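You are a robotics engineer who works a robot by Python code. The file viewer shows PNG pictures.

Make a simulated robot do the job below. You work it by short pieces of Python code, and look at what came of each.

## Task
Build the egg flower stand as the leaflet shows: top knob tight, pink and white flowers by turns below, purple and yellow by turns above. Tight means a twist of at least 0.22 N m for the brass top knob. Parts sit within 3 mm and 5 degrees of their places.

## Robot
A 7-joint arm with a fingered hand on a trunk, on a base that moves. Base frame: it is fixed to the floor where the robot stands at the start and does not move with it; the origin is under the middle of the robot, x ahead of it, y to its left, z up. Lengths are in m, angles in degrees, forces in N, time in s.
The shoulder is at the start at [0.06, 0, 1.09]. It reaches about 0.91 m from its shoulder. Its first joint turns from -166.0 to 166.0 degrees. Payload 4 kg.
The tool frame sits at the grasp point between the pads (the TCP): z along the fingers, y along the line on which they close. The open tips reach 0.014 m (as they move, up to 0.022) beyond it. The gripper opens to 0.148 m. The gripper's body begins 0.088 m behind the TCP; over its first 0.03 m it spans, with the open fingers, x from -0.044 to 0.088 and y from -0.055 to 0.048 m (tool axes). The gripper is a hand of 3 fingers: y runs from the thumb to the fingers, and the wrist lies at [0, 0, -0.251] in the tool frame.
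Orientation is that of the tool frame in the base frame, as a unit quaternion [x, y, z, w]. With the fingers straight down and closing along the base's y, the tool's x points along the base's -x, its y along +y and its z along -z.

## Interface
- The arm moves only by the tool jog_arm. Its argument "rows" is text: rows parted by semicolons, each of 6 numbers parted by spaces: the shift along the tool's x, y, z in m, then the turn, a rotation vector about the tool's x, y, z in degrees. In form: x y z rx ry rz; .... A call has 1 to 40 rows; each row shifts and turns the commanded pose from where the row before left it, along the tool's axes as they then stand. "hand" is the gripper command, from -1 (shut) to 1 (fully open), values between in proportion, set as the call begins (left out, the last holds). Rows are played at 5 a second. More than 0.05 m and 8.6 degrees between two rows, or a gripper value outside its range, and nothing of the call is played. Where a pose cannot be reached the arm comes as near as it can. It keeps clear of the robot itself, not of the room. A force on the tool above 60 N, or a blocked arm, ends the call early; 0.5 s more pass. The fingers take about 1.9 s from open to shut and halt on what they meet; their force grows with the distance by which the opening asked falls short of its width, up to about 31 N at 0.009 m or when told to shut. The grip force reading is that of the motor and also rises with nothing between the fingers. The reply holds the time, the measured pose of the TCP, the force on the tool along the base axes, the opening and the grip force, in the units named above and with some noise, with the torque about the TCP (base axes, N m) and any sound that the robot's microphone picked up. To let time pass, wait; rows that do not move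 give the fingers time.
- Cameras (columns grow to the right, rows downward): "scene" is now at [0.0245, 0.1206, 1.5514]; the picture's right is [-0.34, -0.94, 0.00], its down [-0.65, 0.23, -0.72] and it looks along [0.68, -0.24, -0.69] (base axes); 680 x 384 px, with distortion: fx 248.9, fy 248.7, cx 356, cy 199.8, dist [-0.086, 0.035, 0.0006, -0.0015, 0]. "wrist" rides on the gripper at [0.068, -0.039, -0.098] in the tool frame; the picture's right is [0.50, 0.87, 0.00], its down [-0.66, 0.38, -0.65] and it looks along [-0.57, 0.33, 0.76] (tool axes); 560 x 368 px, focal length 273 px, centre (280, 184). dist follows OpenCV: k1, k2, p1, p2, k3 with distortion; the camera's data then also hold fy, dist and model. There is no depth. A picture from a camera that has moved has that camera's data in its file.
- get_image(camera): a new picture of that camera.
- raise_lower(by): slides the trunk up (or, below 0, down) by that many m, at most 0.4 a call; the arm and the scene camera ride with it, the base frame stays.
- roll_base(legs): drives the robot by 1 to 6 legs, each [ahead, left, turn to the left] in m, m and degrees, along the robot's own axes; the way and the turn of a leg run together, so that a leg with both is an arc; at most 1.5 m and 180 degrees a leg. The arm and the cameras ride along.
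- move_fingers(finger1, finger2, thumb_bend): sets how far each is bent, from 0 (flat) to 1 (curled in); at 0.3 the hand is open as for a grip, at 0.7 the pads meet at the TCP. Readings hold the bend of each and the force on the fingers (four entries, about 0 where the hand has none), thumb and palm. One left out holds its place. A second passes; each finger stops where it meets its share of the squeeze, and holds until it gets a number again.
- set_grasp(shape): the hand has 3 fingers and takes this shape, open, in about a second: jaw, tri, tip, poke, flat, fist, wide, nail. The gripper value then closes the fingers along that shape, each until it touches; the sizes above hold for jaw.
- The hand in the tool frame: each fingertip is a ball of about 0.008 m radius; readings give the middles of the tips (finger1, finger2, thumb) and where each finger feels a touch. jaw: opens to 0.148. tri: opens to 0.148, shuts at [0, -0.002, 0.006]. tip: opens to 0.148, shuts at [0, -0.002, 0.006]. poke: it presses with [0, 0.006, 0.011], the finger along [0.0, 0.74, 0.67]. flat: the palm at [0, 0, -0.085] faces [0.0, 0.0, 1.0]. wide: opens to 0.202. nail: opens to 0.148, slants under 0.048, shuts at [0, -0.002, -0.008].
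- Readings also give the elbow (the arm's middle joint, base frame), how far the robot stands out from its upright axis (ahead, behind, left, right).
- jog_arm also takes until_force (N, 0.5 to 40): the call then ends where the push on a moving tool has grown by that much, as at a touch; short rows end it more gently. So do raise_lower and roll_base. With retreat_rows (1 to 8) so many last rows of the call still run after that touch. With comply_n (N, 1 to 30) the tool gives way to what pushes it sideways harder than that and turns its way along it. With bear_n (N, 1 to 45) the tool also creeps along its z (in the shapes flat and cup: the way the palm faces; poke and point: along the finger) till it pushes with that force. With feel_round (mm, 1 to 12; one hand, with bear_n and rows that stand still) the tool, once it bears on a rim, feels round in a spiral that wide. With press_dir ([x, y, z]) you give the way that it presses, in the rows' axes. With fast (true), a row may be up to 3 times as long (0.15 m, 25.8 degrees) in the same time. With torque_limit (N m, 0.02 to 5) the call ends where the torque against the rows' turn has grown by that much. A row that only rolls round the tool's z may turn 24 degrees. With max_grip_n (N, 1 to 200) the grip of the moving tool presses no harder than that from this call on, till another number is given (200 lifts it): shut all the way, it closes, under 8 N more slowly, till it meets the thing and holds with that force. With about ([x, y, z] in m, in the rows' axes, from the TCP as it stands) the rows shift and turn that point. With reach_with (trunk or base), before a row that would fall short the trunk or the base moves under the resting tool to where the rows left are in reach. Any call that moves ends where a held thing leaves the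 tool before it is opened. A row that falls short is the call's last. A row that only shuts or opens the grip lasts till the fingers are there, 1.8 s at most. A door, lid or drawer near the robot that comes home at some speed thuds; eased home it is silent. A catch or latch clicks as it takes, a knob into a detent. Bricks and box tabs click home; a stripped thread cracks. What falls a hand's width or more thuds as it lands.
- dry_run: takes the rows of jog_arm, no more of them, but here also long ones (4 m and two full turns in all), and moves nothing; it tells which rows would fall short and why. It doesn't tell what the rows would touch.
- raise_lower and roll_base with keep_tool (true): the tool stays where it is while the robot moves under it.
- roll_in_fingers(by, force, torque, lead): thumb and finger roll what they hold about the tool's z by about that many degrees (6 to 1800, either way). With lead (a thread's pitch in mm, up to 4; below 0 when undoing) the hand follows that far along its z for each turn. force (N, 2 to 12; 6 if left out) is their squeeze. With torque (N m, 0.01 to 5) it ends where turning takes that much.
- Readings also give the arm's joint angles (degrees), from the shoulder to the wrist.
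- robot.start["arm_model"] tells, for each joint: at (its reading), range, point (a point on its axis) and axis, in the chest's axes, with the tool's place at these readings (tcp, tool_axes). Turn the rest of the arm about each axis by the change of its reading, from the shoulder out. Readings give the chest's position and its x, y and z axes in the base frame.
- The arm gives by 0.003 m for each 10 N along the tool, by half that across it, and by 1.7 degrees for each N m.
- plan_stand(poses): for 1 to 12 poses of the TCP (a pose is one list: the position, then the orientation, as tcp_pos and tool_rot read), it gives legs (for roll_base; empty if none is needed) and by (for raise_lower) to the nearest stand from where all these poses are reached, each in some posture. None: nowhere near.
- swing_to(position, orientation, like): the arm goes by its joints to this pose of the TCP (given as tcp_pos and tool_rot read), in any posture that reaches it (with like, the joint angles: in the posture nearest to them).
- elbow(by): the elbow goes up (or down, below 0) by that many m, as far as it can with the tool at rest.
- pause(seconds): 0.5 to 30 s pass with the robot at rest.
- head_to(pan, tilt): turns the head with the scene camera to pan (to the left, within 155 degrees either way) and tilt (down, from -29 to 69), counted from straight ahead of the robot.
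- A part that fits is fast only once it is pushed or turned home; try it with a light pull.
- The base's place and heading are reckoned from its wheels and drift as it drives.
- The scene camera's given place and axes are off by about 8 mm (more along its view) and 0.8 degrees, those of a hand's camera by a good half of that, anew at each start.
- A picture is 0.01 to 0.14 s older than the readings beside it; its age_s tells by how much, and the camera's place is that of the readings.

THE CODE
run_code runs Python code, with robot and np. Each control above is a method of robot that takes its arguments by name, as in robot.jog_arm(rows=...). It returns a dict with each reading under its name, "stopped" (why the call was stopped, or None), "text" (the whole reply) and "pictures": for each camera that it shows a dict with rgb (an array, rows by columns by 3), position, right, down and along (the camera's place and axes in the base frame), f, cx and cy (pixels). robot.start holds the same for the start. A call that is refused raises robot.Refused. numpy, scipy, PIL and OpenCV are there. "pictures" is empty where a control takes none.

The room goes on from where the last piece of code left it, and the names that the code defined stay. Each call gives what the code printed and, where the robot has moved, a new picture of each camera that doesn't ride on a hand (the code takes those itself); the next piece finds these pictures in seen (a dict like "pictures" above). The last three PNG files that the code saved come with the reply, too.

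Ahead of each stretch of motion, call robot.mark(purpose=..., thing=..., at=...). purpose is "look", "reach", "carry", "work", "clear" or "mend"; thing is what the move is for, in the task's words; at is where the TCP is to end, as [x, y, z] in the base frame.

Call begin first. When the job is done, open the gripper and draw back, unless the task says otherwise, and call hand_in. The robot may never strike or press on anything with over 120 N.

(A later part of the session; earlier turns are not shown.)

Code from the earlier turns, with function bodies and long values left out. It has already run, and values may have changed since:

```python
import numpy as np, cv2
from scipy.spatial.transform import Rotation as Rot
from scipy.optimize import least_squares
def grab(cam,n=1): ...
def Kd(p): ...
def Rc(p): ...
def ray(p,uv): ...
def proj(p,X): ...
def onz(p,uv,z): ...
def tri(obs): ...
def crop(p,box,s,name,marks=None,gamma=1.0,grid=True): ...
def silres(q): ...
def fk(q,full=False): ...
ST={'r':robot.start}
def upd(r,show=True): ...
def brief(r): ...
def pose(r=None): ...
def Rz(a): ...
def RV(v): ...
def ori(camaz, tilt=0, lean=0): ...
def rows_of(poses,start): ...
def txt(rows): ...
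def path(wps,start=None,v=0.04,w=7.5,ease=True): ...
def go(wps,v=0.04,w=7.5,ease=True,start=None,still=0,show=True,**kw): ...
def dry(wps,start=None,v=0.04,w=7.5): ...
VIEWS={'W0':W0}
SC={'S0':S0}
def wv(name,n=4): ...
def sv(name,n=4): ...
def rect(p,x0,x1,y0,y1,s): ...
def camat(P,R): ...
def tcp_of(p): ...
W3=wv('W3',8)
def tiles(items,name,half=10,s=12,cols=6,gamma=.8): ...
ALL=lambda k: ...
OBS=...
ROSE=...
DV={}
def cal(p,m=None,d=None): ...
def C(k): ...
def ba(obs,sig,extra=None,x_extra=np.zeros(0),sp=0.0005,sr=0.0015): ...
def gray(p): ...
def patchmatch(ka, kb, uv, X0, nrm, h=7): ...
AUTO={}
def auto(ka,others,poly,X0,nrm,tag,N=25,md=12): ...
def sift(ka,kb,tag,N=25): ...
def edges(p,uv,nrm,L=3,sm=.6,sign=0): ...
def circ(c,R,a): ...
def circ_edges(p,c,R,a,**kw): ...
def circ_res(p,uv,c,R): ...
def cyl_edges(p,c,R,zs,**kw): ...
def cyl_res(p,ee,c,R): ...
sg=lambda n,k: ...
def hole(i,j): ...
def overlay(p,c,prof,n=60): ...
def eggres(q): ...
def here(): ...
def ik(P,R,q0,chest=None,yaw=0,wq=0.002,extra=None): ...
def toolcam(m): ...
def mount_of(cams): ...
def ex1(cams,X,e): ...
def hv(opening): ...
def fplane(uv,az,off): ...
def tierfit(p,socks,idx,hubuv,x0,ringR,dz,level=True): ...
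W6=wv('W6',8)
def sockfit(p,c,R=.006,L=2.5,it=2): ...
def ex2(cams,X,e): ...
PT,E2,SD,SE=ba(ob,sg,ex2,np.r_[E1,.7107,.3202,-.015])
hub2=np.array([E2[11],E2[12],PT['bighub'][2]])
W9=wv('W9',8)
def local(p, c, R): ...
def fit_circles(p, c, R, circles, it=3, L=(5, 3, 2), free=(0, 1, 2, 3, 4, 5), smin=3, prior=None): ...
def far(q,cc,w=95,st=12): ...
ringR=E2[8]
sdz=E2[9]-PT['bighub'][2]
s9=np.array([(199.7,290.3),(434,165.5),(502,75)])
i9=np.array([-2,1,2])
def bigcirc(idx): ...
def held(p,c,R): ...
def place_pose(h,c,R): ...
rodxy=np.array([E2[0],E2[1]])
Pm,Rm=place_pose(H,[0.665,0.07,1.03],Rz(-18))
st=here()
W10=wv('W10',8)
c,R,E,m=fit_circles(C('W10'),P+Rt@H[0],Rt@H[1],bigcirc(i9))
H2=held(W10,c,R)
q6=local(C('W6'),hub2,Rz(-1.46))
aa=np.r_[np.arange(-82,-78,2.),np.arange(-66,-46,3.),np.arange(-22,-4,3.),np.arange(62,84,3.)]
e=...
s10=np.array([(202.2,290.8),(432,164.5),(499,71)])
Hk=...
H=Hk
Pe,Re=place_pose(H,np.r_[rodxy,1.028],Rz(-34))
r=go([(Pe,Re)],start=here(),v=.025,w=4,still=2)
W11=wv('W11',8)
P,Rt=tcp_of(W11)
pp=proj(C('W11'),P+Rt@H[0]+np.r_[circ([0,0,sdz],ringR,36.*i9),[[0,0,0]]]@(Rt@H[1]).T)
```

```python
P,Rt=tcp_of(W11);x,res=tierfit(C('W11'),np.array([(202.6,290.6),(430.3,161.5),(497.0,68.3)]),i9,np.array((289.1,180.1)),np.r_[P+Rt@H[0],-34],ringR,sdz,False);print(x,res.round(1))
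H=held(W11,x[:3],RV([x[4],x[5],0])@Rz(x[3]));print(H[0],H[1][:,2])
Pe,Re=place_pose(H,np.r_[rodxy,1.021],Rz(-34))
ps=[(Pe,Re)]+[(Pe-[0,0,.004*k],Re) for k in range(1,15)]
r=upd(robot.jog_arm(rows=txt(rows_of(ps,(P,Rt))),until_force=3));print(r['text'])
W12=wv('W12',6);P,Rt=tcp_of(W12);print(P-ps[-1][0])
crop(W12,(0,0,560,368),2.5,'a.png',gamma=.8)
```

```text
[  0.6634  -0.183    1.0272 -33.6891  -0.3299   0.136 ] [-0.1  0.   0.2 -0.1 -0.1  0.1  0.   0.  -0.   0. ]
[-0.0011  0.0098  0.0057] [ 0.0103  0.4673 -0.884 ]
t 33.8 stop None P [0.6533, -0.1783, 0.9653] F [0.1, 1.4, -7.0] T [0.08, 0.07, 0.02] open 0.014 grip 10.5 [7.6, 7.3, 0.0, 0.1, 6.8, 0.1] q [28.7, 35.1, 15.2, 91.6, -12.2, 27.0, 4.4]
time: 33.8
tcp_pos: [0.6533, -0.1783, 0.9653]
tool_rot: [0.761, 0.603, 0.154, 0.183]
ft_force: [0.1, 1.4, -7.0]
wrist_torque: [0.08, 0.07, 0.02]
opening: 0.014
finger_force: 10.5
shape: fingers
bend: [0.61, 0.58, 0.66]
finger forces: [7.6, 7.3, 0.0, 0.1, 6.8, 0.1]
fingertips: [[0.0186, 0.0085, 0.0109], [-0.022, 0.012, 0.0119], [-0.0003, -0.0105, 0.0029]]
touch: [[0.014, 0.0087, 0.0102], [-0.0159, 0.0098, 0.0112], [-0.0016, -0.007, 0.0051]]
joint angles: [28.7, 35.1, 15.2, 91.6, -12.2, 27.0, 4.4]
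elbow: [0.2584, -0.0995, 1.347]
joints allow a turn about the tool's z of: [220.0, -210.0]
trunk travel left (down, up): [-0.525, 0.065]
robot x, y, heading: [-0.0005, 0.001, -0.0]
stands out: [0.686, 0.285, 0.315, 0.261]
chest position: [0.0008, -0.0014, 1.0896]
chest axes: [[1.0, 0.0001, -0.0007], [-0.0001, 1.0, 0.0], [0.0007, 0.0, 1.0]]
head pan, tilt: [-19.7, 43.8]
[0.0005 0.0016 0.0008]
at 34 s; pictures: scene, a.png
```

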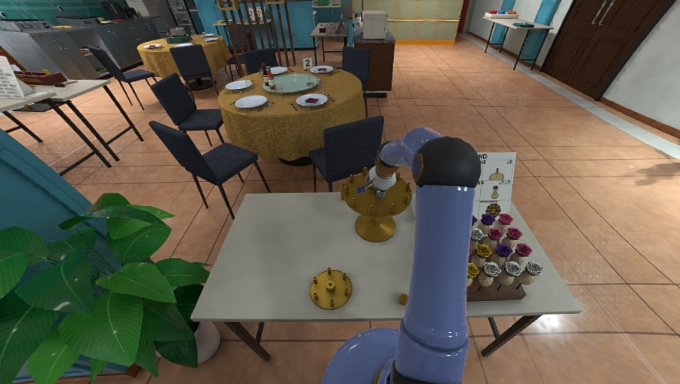

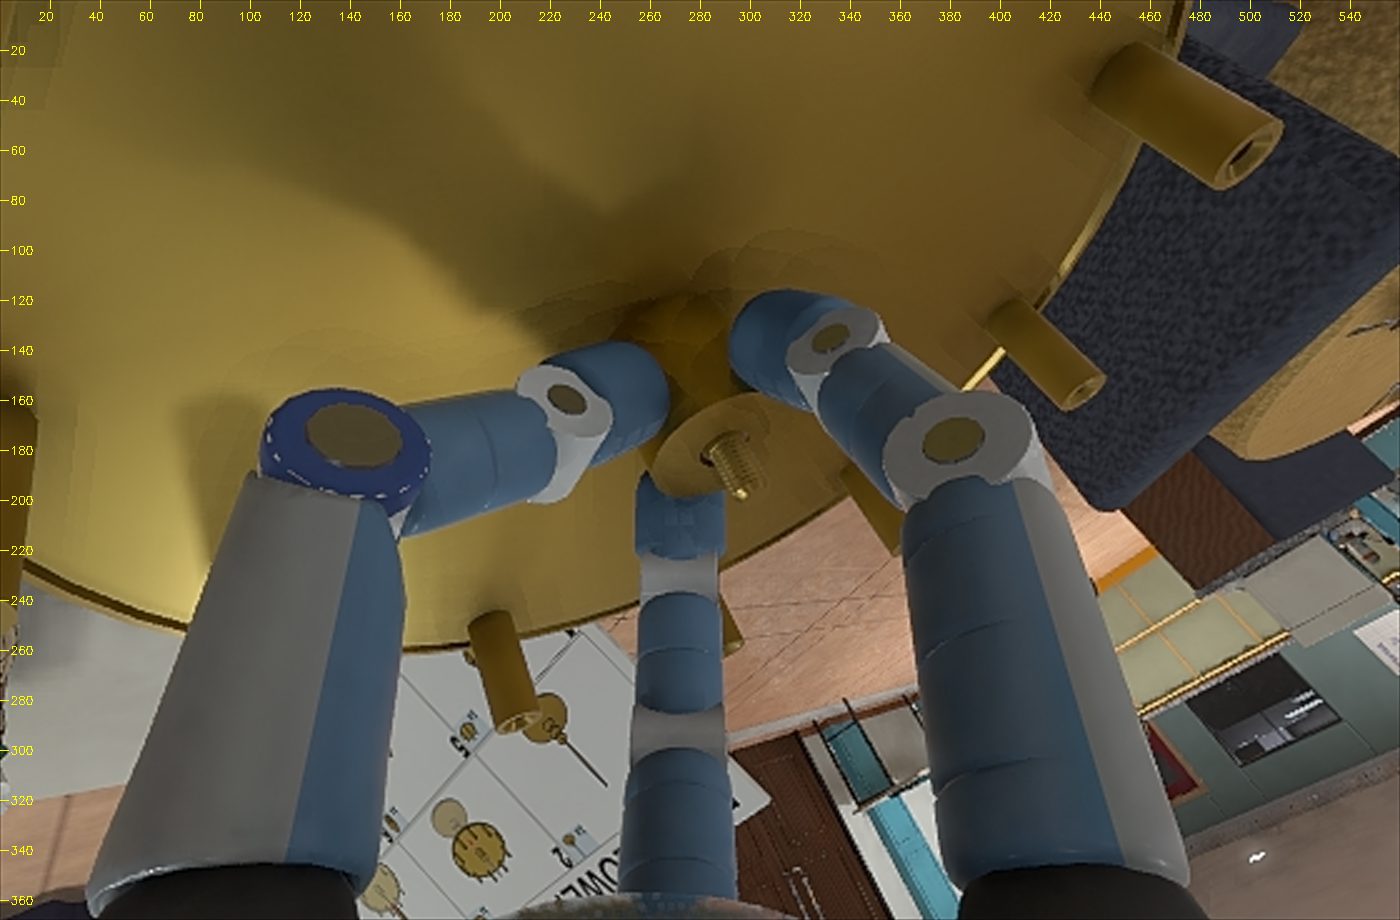

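```python
P,Rt=tcp_of(W12);P1=P+[0,.0007,0]
ps=[(P1-[0,0,.005*k],Rt) for k in range(1,22)]+[(P1-[0,0,.105+.002*k],Rt) for k in range(1,11)]
r=upd(robot.jog_arm(rows=txt(rows_of(ps,(P,Rt))),until_force=5));print(r['text'])
W13=wv('W13',6);P,Rt=tcp_of(W13);print(P)
crop(W13,(0,0,560,368),2.5,'a.png',gamma=.8)
```

```text
t 40.3 stop stopped in row 30: the force on the tool changed by as much as was asked; the commanded pose now lies on the row's line, as far along as the tool got P [0.6534, -0.1772, 0.8482] F [-1.5, 1.5, -5.0] T [-0.04, 0.04, 0.02] open 0.0136 grip 11.1 [7.4, 8.0, 0.0, 0.1, 6.7, 0.0] q [24.6, 46.6, 9.4, 94.0, -14.3, 12.4, 6.7]
time: 40.3
tcp_pos: [0.6534, -0.1772, 0.8482]
tool_rot: [0.761, 0.603, 0.154, 0.185]
ft_force: [-1.5, 1.5, -5.0]
wrist_torque: [-0.04, 0.04, 0.02]
opening: 0.0136
finger_force: 11.1
shape: fingers
bend: [0.61, 0.58, 0.66]
finger forces: [7.4, 8.0, 0.0, 0.1, 6.7, 0.0]
fingertips: [[0.0186, 0.0085, 0.0109], [-0.022, 0.012, 0.0119], [-0.0003, -0.0105, 0.0029]]
touch: [[0.0137, 0.0071, 0.0097], [-0.0178, 0.0101, 0.012], [-0.0008, -0.0062, 0.0049]]
joint angles: [24.6, 46.6, 9.4, 94.0, -14.3, 12.4, 6.7]
elbow: [0.3093, -0.1063, 1.2941]
joints allow a turn about the tool's z of: [230.0, -220.0]
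trunk travel left (down, up): [-0.525, 0.065]
robot x, y, heading: [-0.0005, 0.001, -0.0]
stands out: [0.685, 0.285, 0.315, 0.261]
chest position: [0.0005, -0.0014, 1.0896]
chest axes: [[1.0, -0.0001, -0.0004], [0.0001, 1.0, 0.0], [0.0004, 0.0, 1.0]]
head pan, tilt: [-19.7, 43.8]
stopped in row 30: the force on the tool changed by as much as was asked; the commanded pose now lies on the row's line, as far along as the tool got
[ 0.6537 -0.1772  0.8492]
at 40 s; pictures: scene, a.png
```

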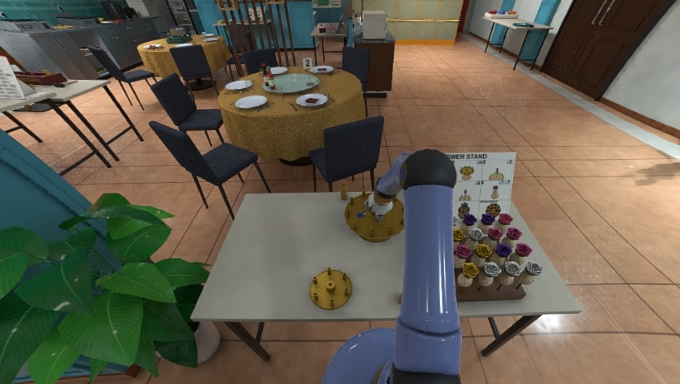

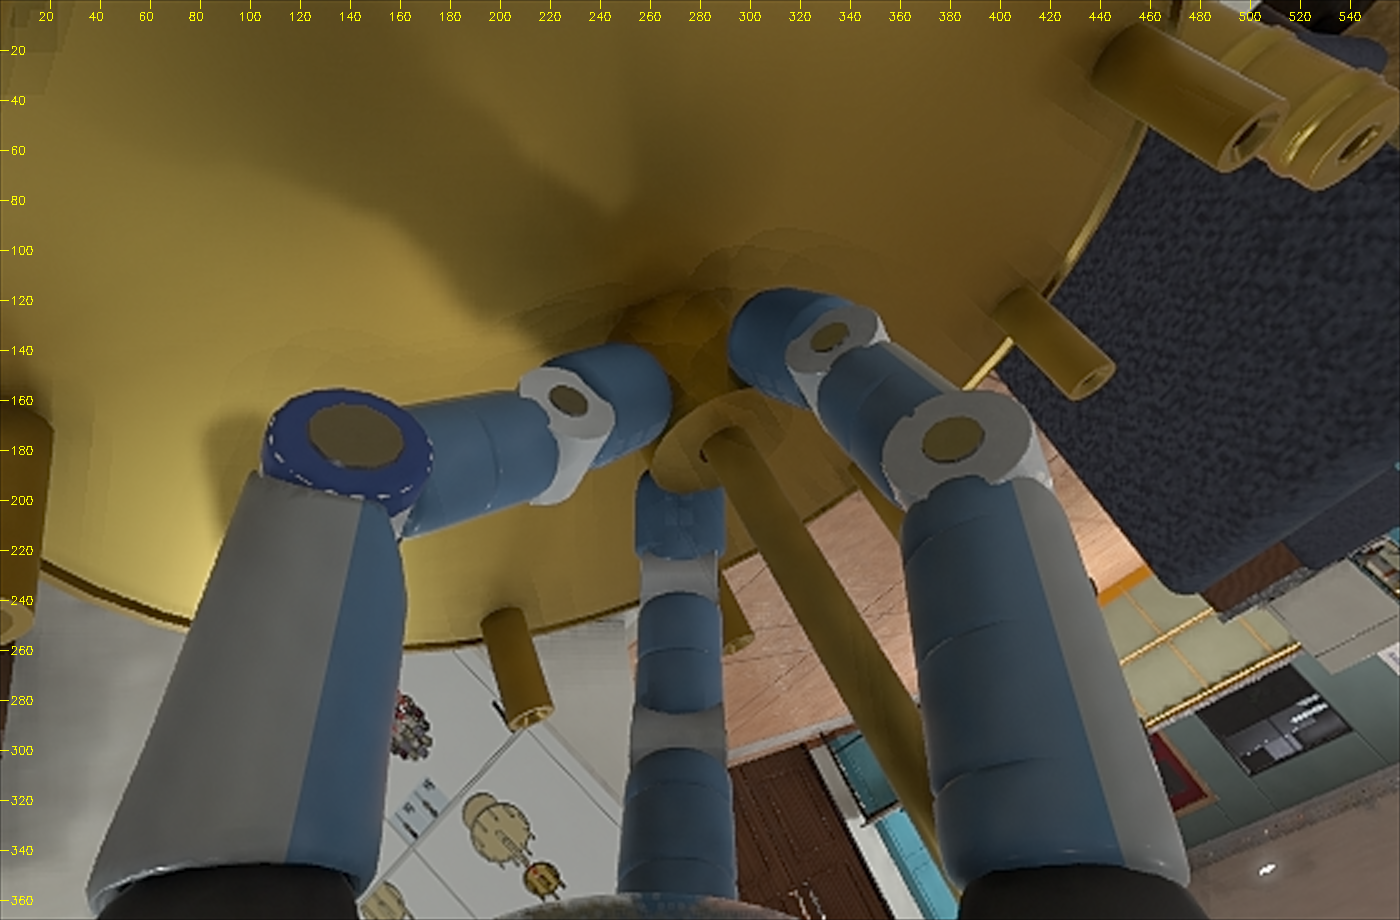

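```python
robot.mark(purpose='clear',thing='large tier',at=[0.61,-0.04,0.95])
st=here()
r=go([(st[0]-[0,0,.002],st[1])],start=st,ease=False,still=1)
r=upd(robot.move_fingers(finger1=0.54,finger2=0.54,thumb_bend=0.60));print(r['fingertips'])
W14=wv('W14',6)
st=here()
r=go([(st[0]-st[1][:,2]*.05,st[1]),((0.585,-0.14,0.935),ori(-66,30,172)),((0.60,-0.04,0.96),ori(-57,33,183))],start=st,v=.03)
W15=wv('W15',6);S15=sv('S15',6)
crop(W14,(0,0,560,368),2.5,'a.png',gamma=.8);crop(W15,(0,0,560,368),2.5,'b.png',gamma=.8)
print(onz(C('S0'),[(191,317.5),(400,317.3),(540,312.5)],.7395))
```

```text
t 40.8 stop None P [0.6533, -0.1773, 0.8479] F [-1.2, 2.1, -1.0] T [0.01, 0.05, 0.02] open 0.0136 grip 11.5 [7.9, 7.7, 0.1, 0.0, 7.4, 0.0] q [24.7, 46.7, 9.5, 94.0, -14.3, 12.3, 6.6]
   err mm [-0.4441 -0.0847  0.6905] deg [-0.1514 -0.0586 -0.0146]
t 42.1 stop None P [0.6536, -0.1778, 0.8467] F [0.6, 0.0, -0.1] T [-0.02, 0.01, -0.01] open 0.0404 grip 0.1 [0.1, 0.0, 0.0, 0.0, 0.1, 0.1] q [24.6, 46.9, 9.3, 94.1, -14.4, 12.0, 6.7]
[[0.0323, 0.0194, 0.0068], [-0.0317, 0.0182, 0.0058], [0.0, -0.026, 0.0058]]
t 44.8 stop None P [0.5997, -0.0391, 0.9603] F [0.4, 0.4, -0.2] T [0.0, -0.02, -0.01] open 0.0408 grip 0.1 [0.1, 0.0, 0.0, 0.0, 0.1, 0.1] q [23.1, 23.8, 19.7, 115.3, -13.7, 10.0, 2.4]
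   err mm [-0.3  0.9  0.3] deg [-0.2337  0.1462  0.0569]
[[ 0.4967  0.5432  0.7395]
 [ 0.2731 -0.1094  0.7395]
 [ 0.1191 -0.5554  0.7395]]
at 45 s; pictures: scene, a.png, b.png
```

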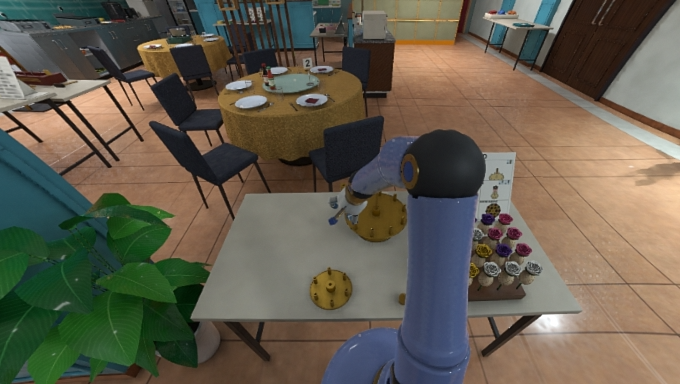

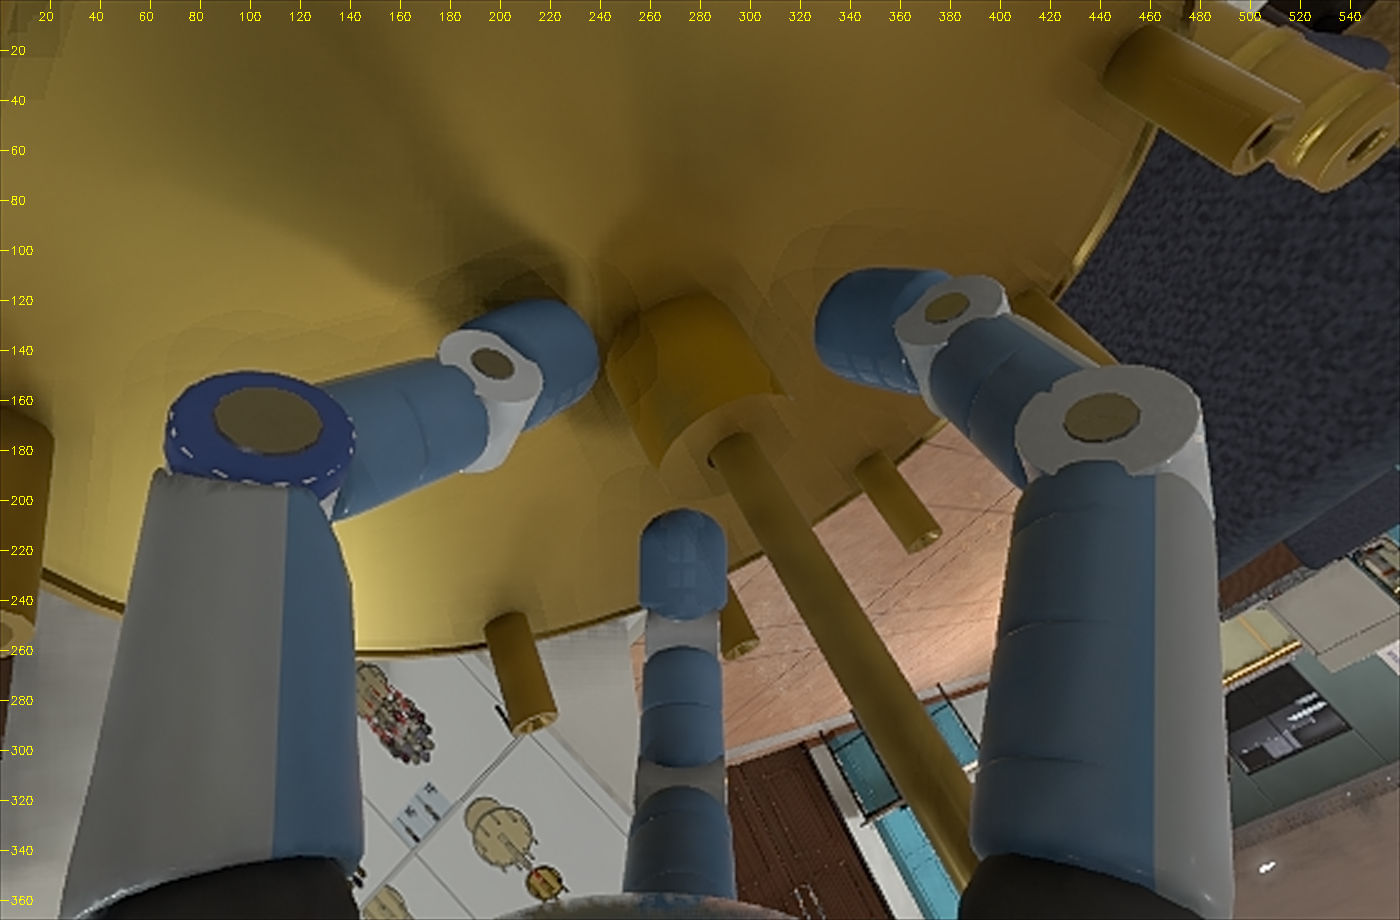

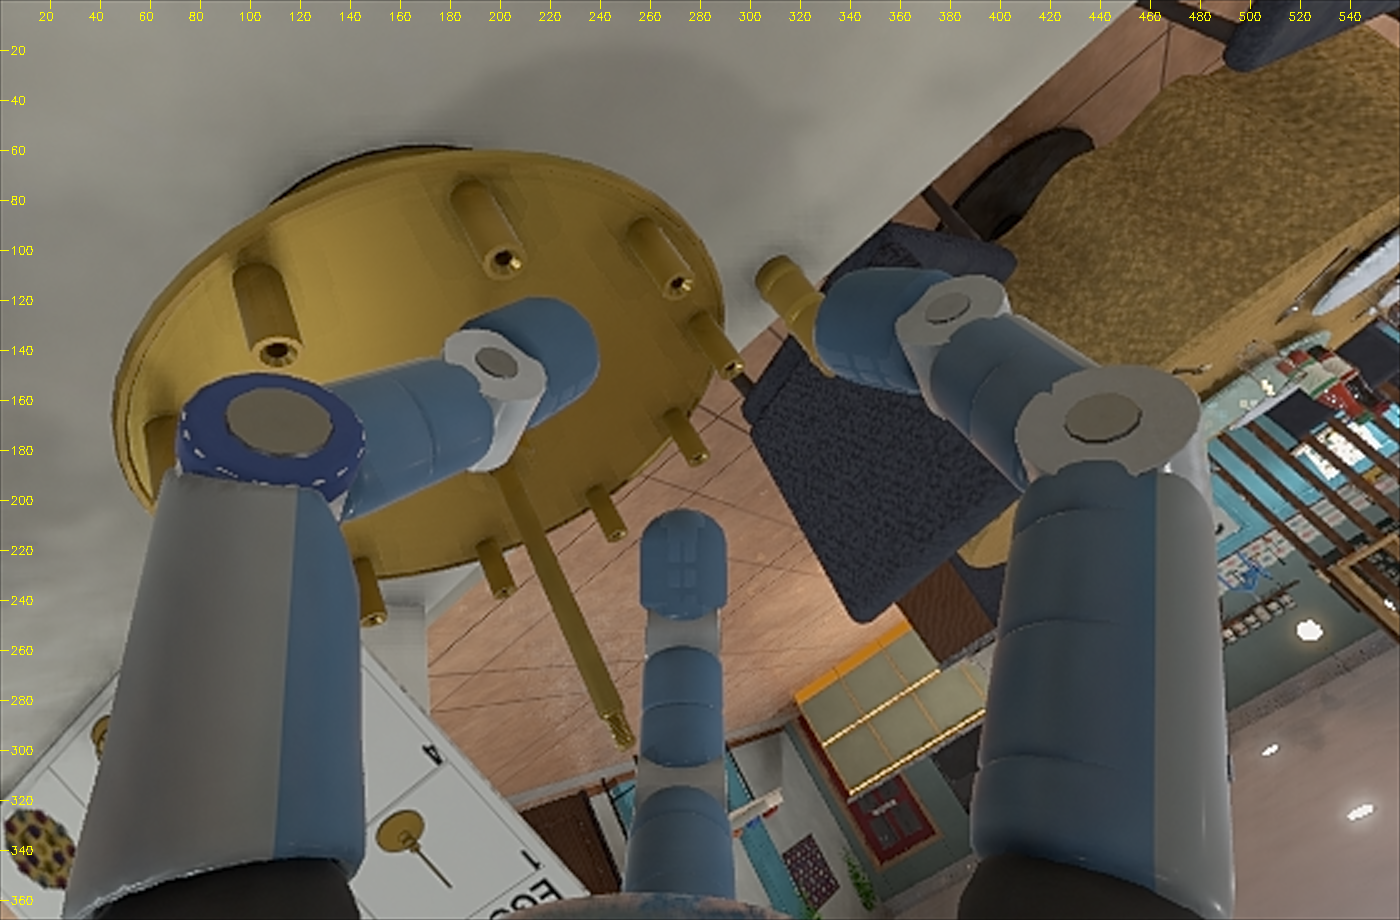

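```python
s15=np.array([(111,140.7),(201.3,104.7),(271,114.6),(293.7,147.4),(279.8,183.3),(247,214),(202,237),(150,247.7)]);i15=np.array([4,3,2,1,0,-1,-2,-3])
x,res=tierfit(C('W15'),s15,i15,None,[.665,-.182,.846,0],ringR,sdz,False);print(x,res.round(1))
s14=np.array([(213.7,288.3),(296,260),(370.7,216.3),(505,54.5)])
tiles([('a%d'%i,W15,u) for i,u in enumerate(s15)]+[('b%d'%i,W14,u) for i,u in enumerate(s14)]+[('tip',W15,(250.3,296.5)),('sleeve',W14,(547,57))],'a.png',half=13,s=10,cols=5)
crop(W14,(470,0,560,90),10,'b.png',gamma=.7)
crop(W3,(315,118,365,178),14,'c.png',gamma=.7)
```

```text
[ 0.6678 -0.1805  0.8464  5.7358  0.0298 -0.505 ] [ 0.   0.4  0.1 -0.2  0.3 -0.5 -0.9  0.2  0.1  0.3  0.3  0.3  0.4 -0.3 -0.4 -0.3  0.  -0. ]
at 45 s; pictures: a.png, b.png, c.png
```

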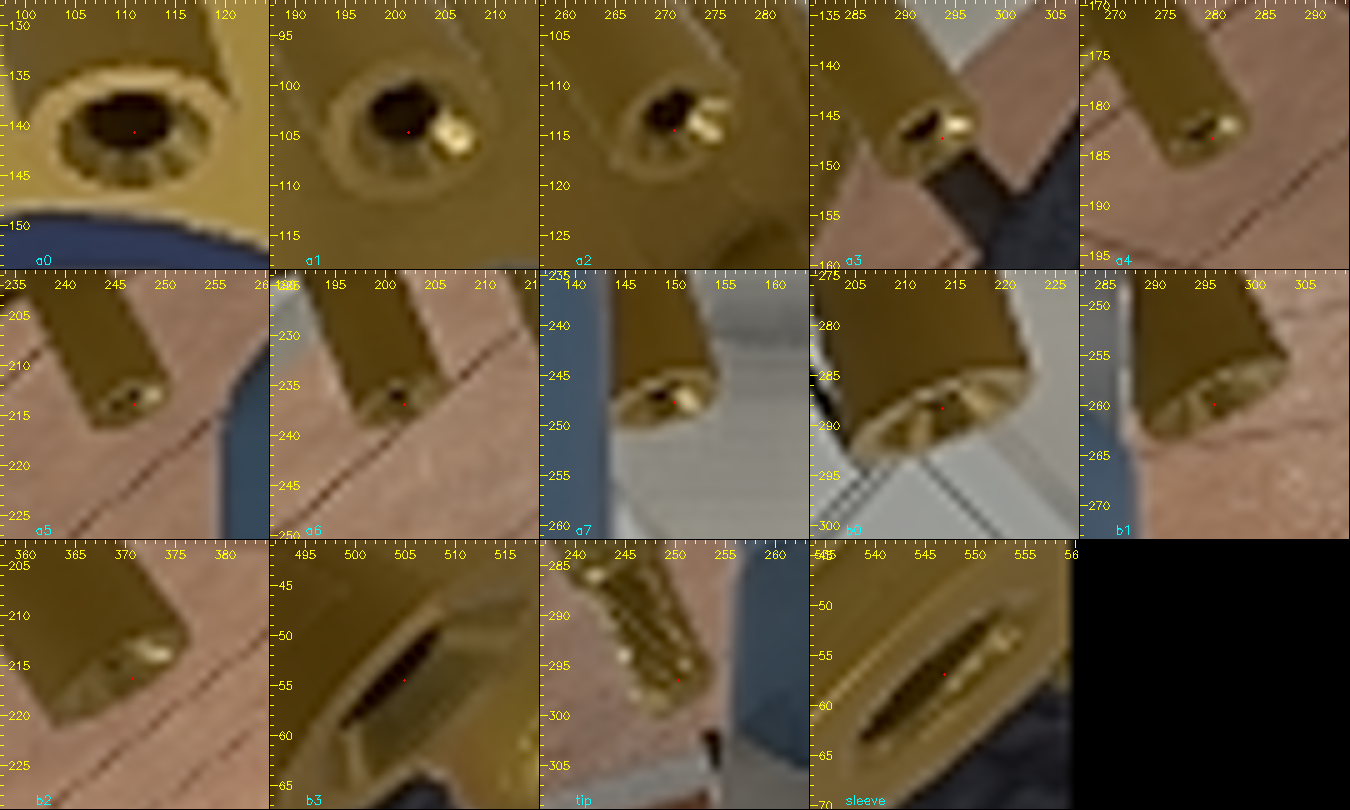

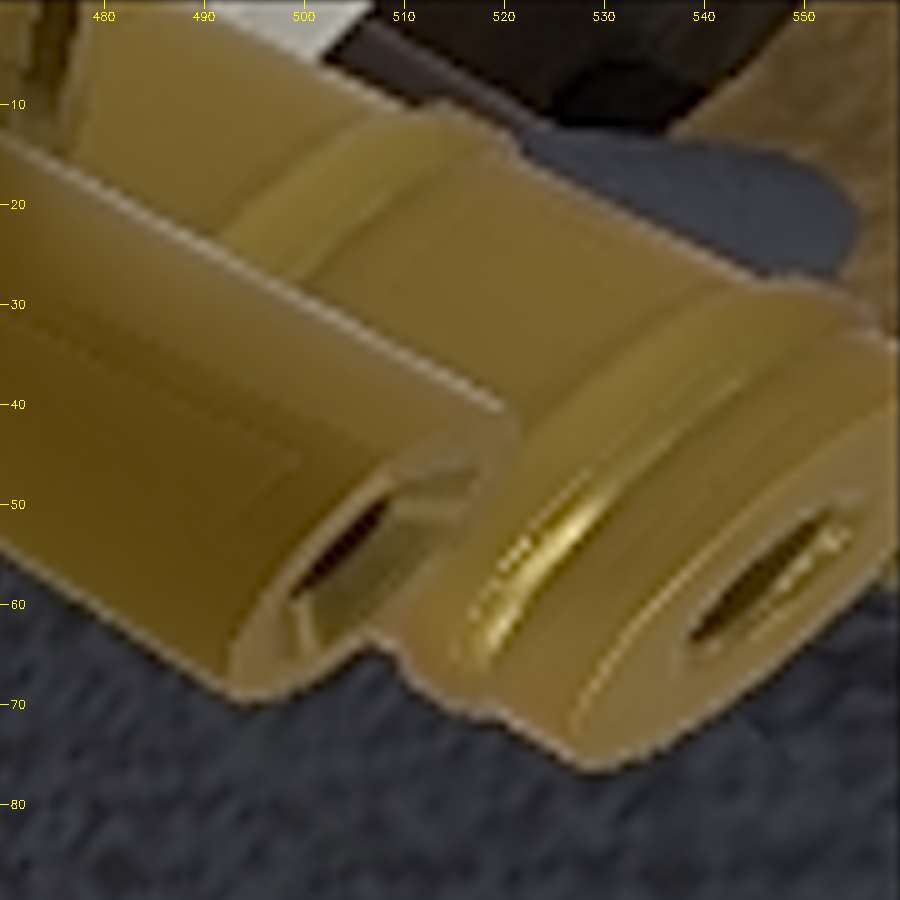

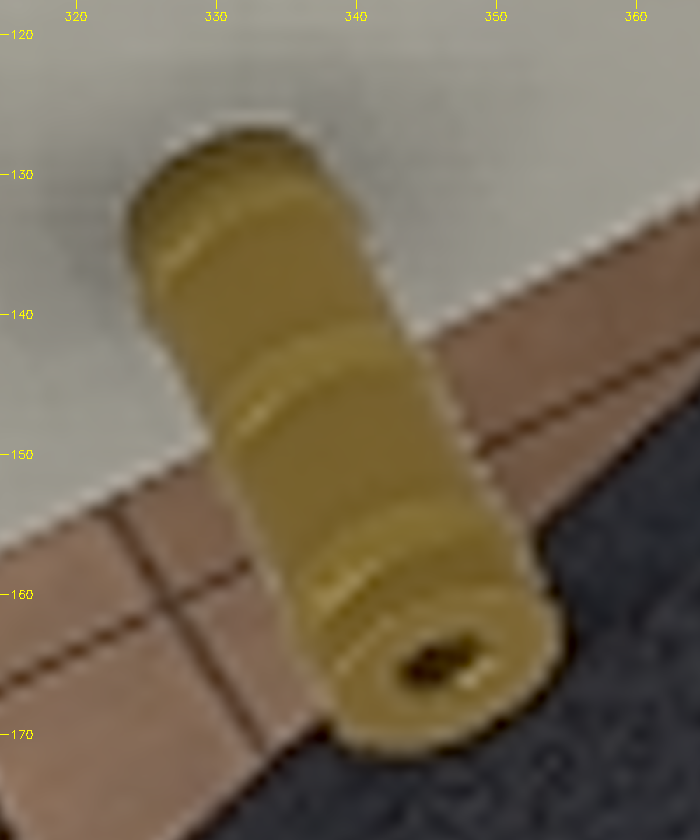

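```python
s15=np.array([(110.8,141.1),(200.9,104.7),(270.7,114.2),(292.6,147.3),(279.0,182.9),(246.4,213.8),(201.2,236.6),(149.1,247.4)])
s14=np.array([(213.5,288.2),(295.9,259.4),(369.4,216.3),(506.8,54.8)]);i14=np.array([-3,-2,-1,1])
OBS['sleeve']['W14']=(547.0,57.6);OBS['rodtip2']={'W15':(249.3,296.0)}
OBS.pop('rodtip2')
ob={**OBS,**{k:ROSE[k] for k in('r10','r20','r21','r30','r31')},**AUTO}
E_rod2={'W15':cyl_edges(C('W15'),(.6672,-.1808),.0046,np.linspace(.895,.955,10),L=3),'W14':cyl_edges(C('W14'),(.6665,-.1805),.0046,np.linspace(.875,.915,9),L=4)}
def ex3(cams,X,e):
    o=ex2(cams,X,e[:14]);rx,ry,rr,fR,fz,hR,oR,pz,ringR,sz,yaw=e[:11];x3,y3,z3,yaw3,tx,ty,qx,qy=e[14:];out=[o,[(pz-.7435)/.0007,tx/.003,ty/.003,(x3-qx)/.0005,(y3-qy)/.0005]]
    R=Rot.from_rotvec([tx,ty,0]).as_matrix()
    for k,s_,i_ in(('W15',s15,i15),('W14',s14,i14)):
        out.append(((proj(cams[k],np.array([x3,y3,z3])+circ([0,0,sz-X['bighub'][2]],ringR,yaw3*100+36.*i_)@R.T)-s_)/.35).ravel())
        out.append(cyl_res(cams[k],E_rod2[k],(qx,qy),rr)/.7)
    return np.concatenate(out)
ex3.views=['W5','W6','W14','W15']
PT,E3,SD,SE=ba(ob,sg,ex3,np.r_[E2,.667,-.181,.8475,.057,0,0,.667,-.181],sp=.0007)
print(dict(zip('rx,ry,rr,fR,fz,hR,oR,pz,ringR,sz,yaw,x2,y2,yaw2,x3,y3,z3,yaw3,tx,ty,qx,qy'.split(','),zip(E3.round(4).tolist(),(SE*1e3).round(2).tolist()))))
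for n in ('sleeve','rodtip','bighub','smallhub','h30','h33','h00','tabfl','leaf_tl','leaf_bl'): print(n,PT[n],SD[n]*1e3)
print('knob',tri([(C('S0'),(403.3,295)),(C('W0'),(295.3,208))]))
sl=PT['sleeve']
for k in ('W2','W3','W4'):
    ee=cyl_edges(C(k),sl,.015,np.r_[np.linspace(.757,.772,4),np.linspace(.79,.805,4)],L=2.5);s=least_squares(lambda x:cyl_res(C(k),ee,sl[:2]+x[1]*C(k)['right'][:2],x[0]),[.015,0]);print(k,'sleeve R',s.x)
```

```text
cost 120.7089182932282 811 
W [ 3.5678 -1.051  -4.6496] [-0.1285  0.2465  0.1102] sd [1.3367 1.101  1.2225] [0.0706 0.0932 0.074 ] 
S [ -1.4348 -10.5262  -6.5526] [ 0.2044 -0.6046  0.2371] sd [3.2317 2.9665 1.882 ] [0.1729 0.1557 0.1016]
W0 [ 0.2546 -0.1487  0.0369] [-0.0038  0.0163  0.016 ]
W1 [ 0.2365  0.2271 -0.2802] [-0.0267 -0.0678 -0.0242]
W14 [ 0.8201 -0.5392 -0.169 ] [ 0.0142  0.0239 -0.0023]
W15 [-0.9959 -0.1835 -0.021 ] [-0.0195  0.0187 -0.0891]
W2 [-1.2573  0.7542  0.8537] [0.0977 0.0226 0.0476]
W3 [ 0.4436 -0.0626 -0.1922] [0.0265 0.0244 0.035 ]
W4 [0.1172 0.0016 0.4535] [ 0.0324 -0.0484  0.0121]
W5 [ 0.4182 -0.1828 -0.6823] [-0.0376 -0.0183  0.0337]
W6 [-0.4182  0.1827 -0.0728] [-0.0374  0.0456 -0.0406]
{'rx': (0.6654, 1.24), 'ry': (-0.1813, 1.18), 'rr': (0.0048, 0.06), 'fR': (0.0872, 0.63), 'fz': (0.7459, 1.44), 'hR': (0.0158, 0.08), 'oR': (0.0054, 0.05), 'pz': (0.7436, 0.69), 'ringR': (0.1145, 0.39), 'sz': (0.7773, 0.78), 'yaw': (-0.005, 1.38), 'x2': (0.7086, 1.48), 'y2': (0.3196, 1.38), 'yaw2': (-0.015, 1.37), 'x3': (0.6661, 1.41), 'y3': (-0.1811, 1.29), 'z3': (0.848, 0.97), 'yaw3': (0.0541, 1.45), 'tx': (0.0001, 1.69), 'ty': (-0.0013, 1.91), 'qx': (0.6664, 1.44), 'qy': (-0.1806, 1.37)}
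sleeve [ 0.8781 -0.1072  0.8239] [1.6148 1.3549 1.1165]
rodtip [ 0.6653 -0.1813  0.9758] [1.2624 1.1982 1.1175]
bighub [0.6175 0.3018 0.7736] [1.5671 1.5209 0.7709]
smallhub [0.4487 0.0765 0.7733] [1.6806 1.6798 1.1778]
h30 [ 0.2744 -0.3229  0.7762] [1.4265 1.1532 2.348 ]
h33 [ 0.2085 -0.5152  0.7761] [1.2583 1.3503 2.4055]
h00 [ 0.4677 -0.3875  0.7762] [1.2376 1.4474 2.3756]
tabfl [1.0812 0.3495 0.7398] [5.3983 1.973  2.457 ]
leaf_tl [ 0.7591 -0.3999  1.0043] [1.7415 1.809  1.2242]
leaf_bl [ 0.6162 -0.3543  0.7429] [1.3082 1.3326 1.6173]
knob (array([ 0.3237, -0.1388,  0.7869]), [array([ 0. , -0.7]), array([ 0.9, -0.8])])
W2 sleeve R [ 0.0149 -0.0004]
W3 sleeve R [0.0147 0.0006]
W4 sleeve R [0.0143 0.0006]
at 45 s; pictures: none, as the robot has not moved
```

```python
def fkw(r):
    Pf,Rf=fk(r['joint angles']);A=np.array(r['chest axes']).T;return np.array(r['chest position'])+A@Pf,A@Rf
D=[]
for k,p in VIEWS.items():
    r=p.get('r',robot.start);P,R=tcp_of(p);Pm,Rm=pose(r);Pf,Rf=fkw(r)
    D.append(np.r_[R.T@(Pm-P),R.T@(Pf-P)]*1000)
    print(k,(Pm-P)*1000,(Pf-P)*1000,np.degrees(Rot.from_matrix(Rm@R.T).as_rotvec()).round(2),np.degrees(Rot.from_matrix(Rf@R.T).as_rotvec()).round(2),DV[k][:3]*1e3 if k in DV else '')
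D=np.array(D);print(D.mean(0),D.std(0),(D[:,:3]-D[:,3:]).std(0))
print(robot.get_image(camera='wrist')['pictures']['wrist']['position'],W15['position'],robot.get_image(camera='scene')['pictures']['scene']['position'],S15['position'])
for k in SC: print(k,SC[k]['position'],SC[k]['along'],SC[k].get('r',robot.start)['chest position'])
```

```text
W0 [-0.6004 -0.001   1.3994] [-0.2326 -0.0763  0.5024] [-0.04 -0.02  0.05] [-0.09 -0.04  0.03] [ 0.2546 -0.1487  0.0369]
W1 [ 0.9282  0.83   -0.0099] [1.0388 0.2022 0.5677] [-0.04 -0.06  0.07] [-0.16 -0.12 -0.04] [ 0.2365  0.2271 -0.2802]
W2 [0.0323 1.0888 1.9342] [-0.9098  1.5823  1.1779] [0.06 0.07 0.1 ] [0.09 0.06 0.08] [-1.2573  0.7542  0.8537]
W3 [ 1.1195  1.2139 -0.1161] [ 1.1841  0.1553 -0.2263] [ 0.04 -0.06 -0.01] [-0.01  0.09 -0.01] [ 0.4436 -0.0626 -0.1922]
W4 [ 0.6021  0.014  -0.5345] [-0.3153  0.8331 -0.2013] [-0.03 -0.06  0.15] [-0.05 -0.02  0.01] [0.1172 0.0016 0.4535]
W5 [ 0.7625  0.0873 -0.6687] [ 0.1474  0.9529 -0.2196] [-0.06  0.09 -0.11] [ 0.01 -0.02 -0.04] [ 0.4182 -0.1828 -0.6823]
W6 [-0.8775  0.3398 -0.3937] [ 0.2434  0.7321 -0.1736] [0.04 0.02 0.05] [ 0.02  0.01 -0.04] [-0.4182  0.1827 -0.0728]
W7 [ 1.5967 -0.7351  0.3086] [0.8478 0.089  1.3241] [ 0.05 -0.02  0.16] [ 0.   -0.08  0.04] 
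W8 [-0.3207  0.628  -0.4128] [0.3344 0.8134 0.923 ] [-0.19 -0.    0.05] [-0.06  0.01  0.03] 
W9 [-0.0973  1.2977 -0.9303] [0.3957 0.6307 0.327 ] [-0.03 -0.05  0.32] [ 0.03 -0.03  0.12] 
W10 [ 0.1229  0.6777 -0.1162] [0.5326 1.1365 0.0745] [ 0.01 -0.12  0.05] [-0.06 -0.11 -0.  ] 
W11 [ 0.3515 -0.5563  0.1826] [ 0.9946 -1.2328  0.5001] [-0.08  0.1   0.15] [-0.09 -0.07  0.11] 
W12 [-1.1411 -1.3635 -0.923 ] [-0.3302 -1.844  -1.1773] [ 0.15  0.01 -0.1 ] [ 0.13 -0.01 -0.05] 
W13 [-0.3441  0.0153 -1.0095] [ 0.6562 -2.2546  0.2517] [-0.15 -0.06 -0.01] [-0.08 -0.11 -0.05] 
W14 [0.4438 0.0504 0.426 ] [ 0.3515 -1.9545  0.2724] [-0.02  0.   -0.04] [ 0.03 -0.05 -0.03] [ 0.8201 -0.5392 -0.169 ]
W15 [-1.9548 -0.3759  0.2837] [-1.558  -1.8143 -0.3734] [-0.04 -0.01 -0.12] [ 0.02  0.1  -0.04] [-0.9959 -0.1835 -0.021 ]
[ 0.1061  0.1262  0.0226 -0.1838  0.4887 -0.0682] [0.751  0.8167 0.8315 1.1357 0.7401 0.6127] [0.9998 0.6535 0.6181]
[0.5121 0.0246 1.021 ] [0.5121 0.0246 1.021 ] [0.0247 0.1208 1.5511] [0.0247 0.1208 1.5511]
S0 [0.0245 0.1206 1.5514] [ 0.6791 -0.243  -0.6927] [-0.0002, 0.0001, 1.0902]
S1 [0.0244 0.1207 1.5514] [ 0.6791 -0.243  -0.6926] [-0.0002, 0.0001, 1.0902]
S2 [0.0247 0.1206 1.5514] [ 0.6789 -0.243  -0.6928] [-0.0, 0.0001, 1.0903]
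S3 [0.0246 0.1207 1.5509] [ 0.679  -0.2431 -0.6927] [-0.0001, 0.0002, 1.0897]
S4 [0.0247 0.1209 1.5517] [ 0.679  -0.2431 -0.6927] [-0.0, 0.0003, 1.0906]
S5 [0.0247 0.1208 1.5517] [ 0.679  -0.2431 -0.6927] [-0.0, 0.0002, 1.0906]
S15 [0.0247 0.1208 1.5511] [ 0.679  -0.2431 -0.6927] [0.0002, -0.0013, 1.0896]
at 45 s; pictures: none, as the robot has not moved
```

```python
def fuse(p,r):
    raw=p.setdefault('raw',{k:p[k] for k in('position','right','down','along')})
    P,R=tcp_of(raw);Pm,Rm=pose(r);Pf,Rf=fk(r['joint angles'])
    bx,by,bh=r['robot x, y, heading'];A=Rz(bh);Pf=np.array([bx+.0005,by-.0008,r['chest position'][2]])+A@Pf;Rf=A@Rf
    wf=.28 if np.linalg.norm(Pf-(P+Pm)/2)<.003 else 0
    Pb=(P+Pm)/2*(1-wf)+wf*Pf
    Rb=Rot.from_matrix([R,Rf,Rm]).mean(weights=[.55,wf*1.1+1e-6,.15]).as_matrix()
    c=camat(Pb,Rb);p.update({k:c[k] for k in('position','right','down','along')});p['dfk']=(Pf-(P+Pm)/2)*1e3
    return p
for k,p in VIEWS.items(): fuse(p,p.get('r',robot.start));print(k,p['dfk'],end=' | ')
def wv(name,n=4):
    p=grab('wrist',n);p['r']={k:v for k,v in ST['r'].items() if k not in('pictures','text')};VIEWS[name]=fuse(p,p['r']);return p
def here():
    return tcp_of(fuse(dict(robot.get_image(camera='wrist')['pictures']['wrist']),ST['r']))
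DV.clear()
PT,E3,SD,SE=ba(ob,sg,ex3,E3,sp=.00035,sr=.0008)
print(dict(zip('rx,ry,rr,fR,fz,hR,oR,pz,ringR,sz,yaw,x2,y2,yaw2,x3,y3,z3,yaw3,tx,ty,qx,qy'.split(','),zip(E3.round(4).tolist(),(SE*1e3).round(2).tolist()))))
for n in ('sleeve','rodtip','bighub','smallhub','h30','h33','h00','tabfl','leaf_tl','leaf_bl'): print(n,PT[n],SD[n]*1e3)
sl=PT['sleeve']
for adv in (.05,.06):
  for th in (28,32,36):
    Rs=ori(-57,th,176);q,e=ik(np.r_[sl[:2],.805]-Rs[:,2]*.008,Rs,[10,70,10,50,-10,20,0],chest=[adv,0,1.09]);print(adv,th,q.round(0),round(e,2))
```

```text
W0 [ 0.2621  0.0241 -0.2074] | W1 [ 0.7726 -0.1128  0.5375] | W2 [-0.9219  1.1379  0.2612] | W3 [ 0.7244 -0.4447 -0.1712] | W4 [-0.5979  0.763   0.179 ] | W5 [-0.2045  0.9386  0.2033] | W6 [0.711  0.4911 0.1227] | W7 [0.2171 0.4888 1.1315] | W8 [0.9302 0.5295 0.9197] | W9 [-0.4554 -0.6323  1.3761] | W10 [-0.5872  0.3095  0.6049] | W11 [0.1555 0.7331 0.8364] | W12 [-0.4905  0.3725 -0.2585] | W13 [ 0.442  -0.5969  1.0181] | W14 [-0.046  -0.3797  0.1247] | W15 [-0.7676 -0.1133 -0.4591] | cost 119.97115807196955 811 
W [ 3.7173 -1.4489 -4.5568] [-0.1409  0.258   0.1038] sd [0.9345 0.8865 0.8979] [0.0549 0.0656 0.051 ] 
S [-2.6984 -9.8271 -6.7362] [ 0.2408 -0.5715  0.1908] sd [3.024  2.8131 1.3701] [0.1637 0.1481 0.0832]
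W0 [ 0.0937 -0.0517 -0.0238] [-0.0073  0.0112  0.0018]
W1 [0.1053 0.0032 0.0361] [-0.0016 -0.0203 -0.0123]
W14 [ 0.1609 -0.0959 -0.1242] [0.0054 0.0131 0.0026]
W15 [-0.2013 -0.0875  0.0449] [-0.0106  0.0018 -0.0288]
W2 [-0.4299  0.2871  0.0097] [0.0394 0.0045 0.0067]
W3 [ 0.1594 -0.0646  0.0075] [0.0008 0.0074 0.0193]
W4 [0.0465 0.025  0.3548] [ 0.0083 -0.0313  0.0073]
W5 [ 0.239  -0.0792 -0.3275] [-0.0175 -0.0012  0.0176]
W6 [-0.239   0.0792 -0.0116] [-0.0128  0.0197 -0.0213]
{'rx': (0.6661, 0.85), 'ry': (-0.1809, 0.84), 'rr': (0.0048, 0.06), 'fR': (0.0872, 0.61), 'fz': (0.7458, 1.31), 'hR': (0.0158, 0.06), 'oR': (0.0054, 0.05), 'pz': (0.7436, 0.68), 'ringR': (0.1142, 0.28), 'sz': (0.7772, 0.76), 'yaw': (-0.0046, 1.03), 'x2': (0.7084, 1.0), 'y2': (0.3203, 0.93), 'yaw2': (-0.0153, 0.96), 'x3': (0.6657, 0.94), 'y3': (-0.1804, 0.9), 'z3': (0.8483, 0.84), 'yaw3': (0.0543, 1.05), 'tx': (0.0001, 1.46), 'ty': (-0.0015, 1.8), 'qx': (0.6661, 1.0), 'qy': (-0.1799, 1.01)}
sleeve [ 0.8786 -0.1067  0.8238] [1.2083 0.9614 0.942 ]
rodtip [ 0.666  -0.1809  0.9756] [0.8762 0.8644 0.9865]
bighub [0.6172 0.3023 0.7736] [1.0199 0.989  0.7546]
smallhub [0.4486 0.0771 0.7731] [1.3856 1.3697 1.1628]
h30 [ 0.2747 -0.3228  0.7752] [1.2231 0.869  2.1294]
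h33 [ 0.2088 -0.5158  0.7752] [1.0255 1.1026 2.187 ]
h00 [ 0.4684 -0.3878  0.7752] [0.8855 1.2847 2.1607]
tabfl [1.081  0.3501 0.7394] [5.0893 1.376  2.3378]
leaf_tl [ 0.7597 -0.3994  1.0043] [1.4626 1.5943 1.0676]
leaf_bl [ 0.6168 -0.354   0.7428] [0.9606 1.0262 1.397 ]
0.05 28 [ 11.  81.  11.  29. -10.  43.  -9.] 0.0
0.05 32 [ 13.  76.  11.  42. -11.  31.  -8.] 0.0
0.05 36 [ 13.  73.  11.  50. -12.  22.  -6.] 0.0
0.06 28 [ 12.  77.  11.  38. -11.  38.  -8.] 0.0
0.06 32 [ 13.  73.  11.  48. -12.  28.  -7.] 0.0
0.06 36 [ 14.  70.  10.  55. -13.  19.  -6.] 0.0
at 45 s; pictures: none, as the robot has not moved
```

```python
robot.mark(purpose='reach',thing='sleeve',at=[0.874,-0.107,0.81])
r=upd(robot.roll_base(legs=[[0.06,0.02,0]]));print(r['text'])
S16=sv('S16',6);W16=wv('W16',6);print(W16['dfk'])
Rs=ori(-62,28,178)
Pv=np.r_[sl[:2],.80]-Rs[:,2]*.10
dry([((0.74,-0.06,0.935),ori(-60,30,180)),(Pv,Rs),(np.r_[sl[:2],.80]-Rs[:,2]*.006,Rs)],start=here())
crop(W16,(0,0,560,368),2.5,'a.png',gamma=.8,marks=proj(C('W16'),np.r_[[PT['sleeve'],PT['rodtip']],circ([E3[14],E3[15],E3[16]+.0036],E3[8],5.43+36*np.arange(10.))]))
```

```text
t 46.1 stop None P [0.6611, -0.0208, 0.9594] F [-0.4, 0.5, 1.2] T [-0.01, -0.02, -0.01] open 0.0408 grip 0.0 [0.0, 0.1, 0.0, 0.0, 0.0, 0.1] q [23.2, 23.8, 19.8, 115.2, -13.7, 10.0, 2.3]
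time: 46.1
tcp_pos: [0.6611, -0.0208, 0.9594]
tool_rot: [0.659, 0.698, 0.204, 0.195]
ft_force: [-0.4, 0.5, 1.2]
wrist_torque: [-0.01, -0.02, -0.01]
opening: 0.0408
finger_force: 0.0
shape: fingers
bend: [0.54, 0.54, 0.6]
finger forces: [0.0, 0.1, 0.0, 0.0, 0.0, 0.1]
fingertips: [[0.0323, 0.0194, 0.0068], [-0.0317, 0.0182, 0.0058], [-0.0003, -0.0275, 0.0059]]
joint angles: [23.2, 23.8, 19.8, 115.2, -13.7, 10.0, 2.3]
elbow: [0.2772, -0.0348, 1.387]
trunk travel left (down, up): [-0.525, 0.065]
robot x, y, heading: [0.0633, 0.0247, 0.2]
stands out: [0.634, 0.328, 0.315, 0.282]
chest position: [0.061, 0.0207, 1.0901]
chest axes: [[1.0, 0.0001, -0.0002], [-0.0001, 1.0, -0.0001], [0.0002, 0.0001, 1.0]]
head pan, tilt: [-19.7, 43.8]
[3.5456 6.6692 0.5074]
8 every row is in reach
fingertips at the last pose, as now bent (base frame): [[0.897, -0.074, 0.808], [0.893, -0.138, 0.808], [0.855, -0.105, 0.787]]
at 46 s; pictures: scene, a.png
```

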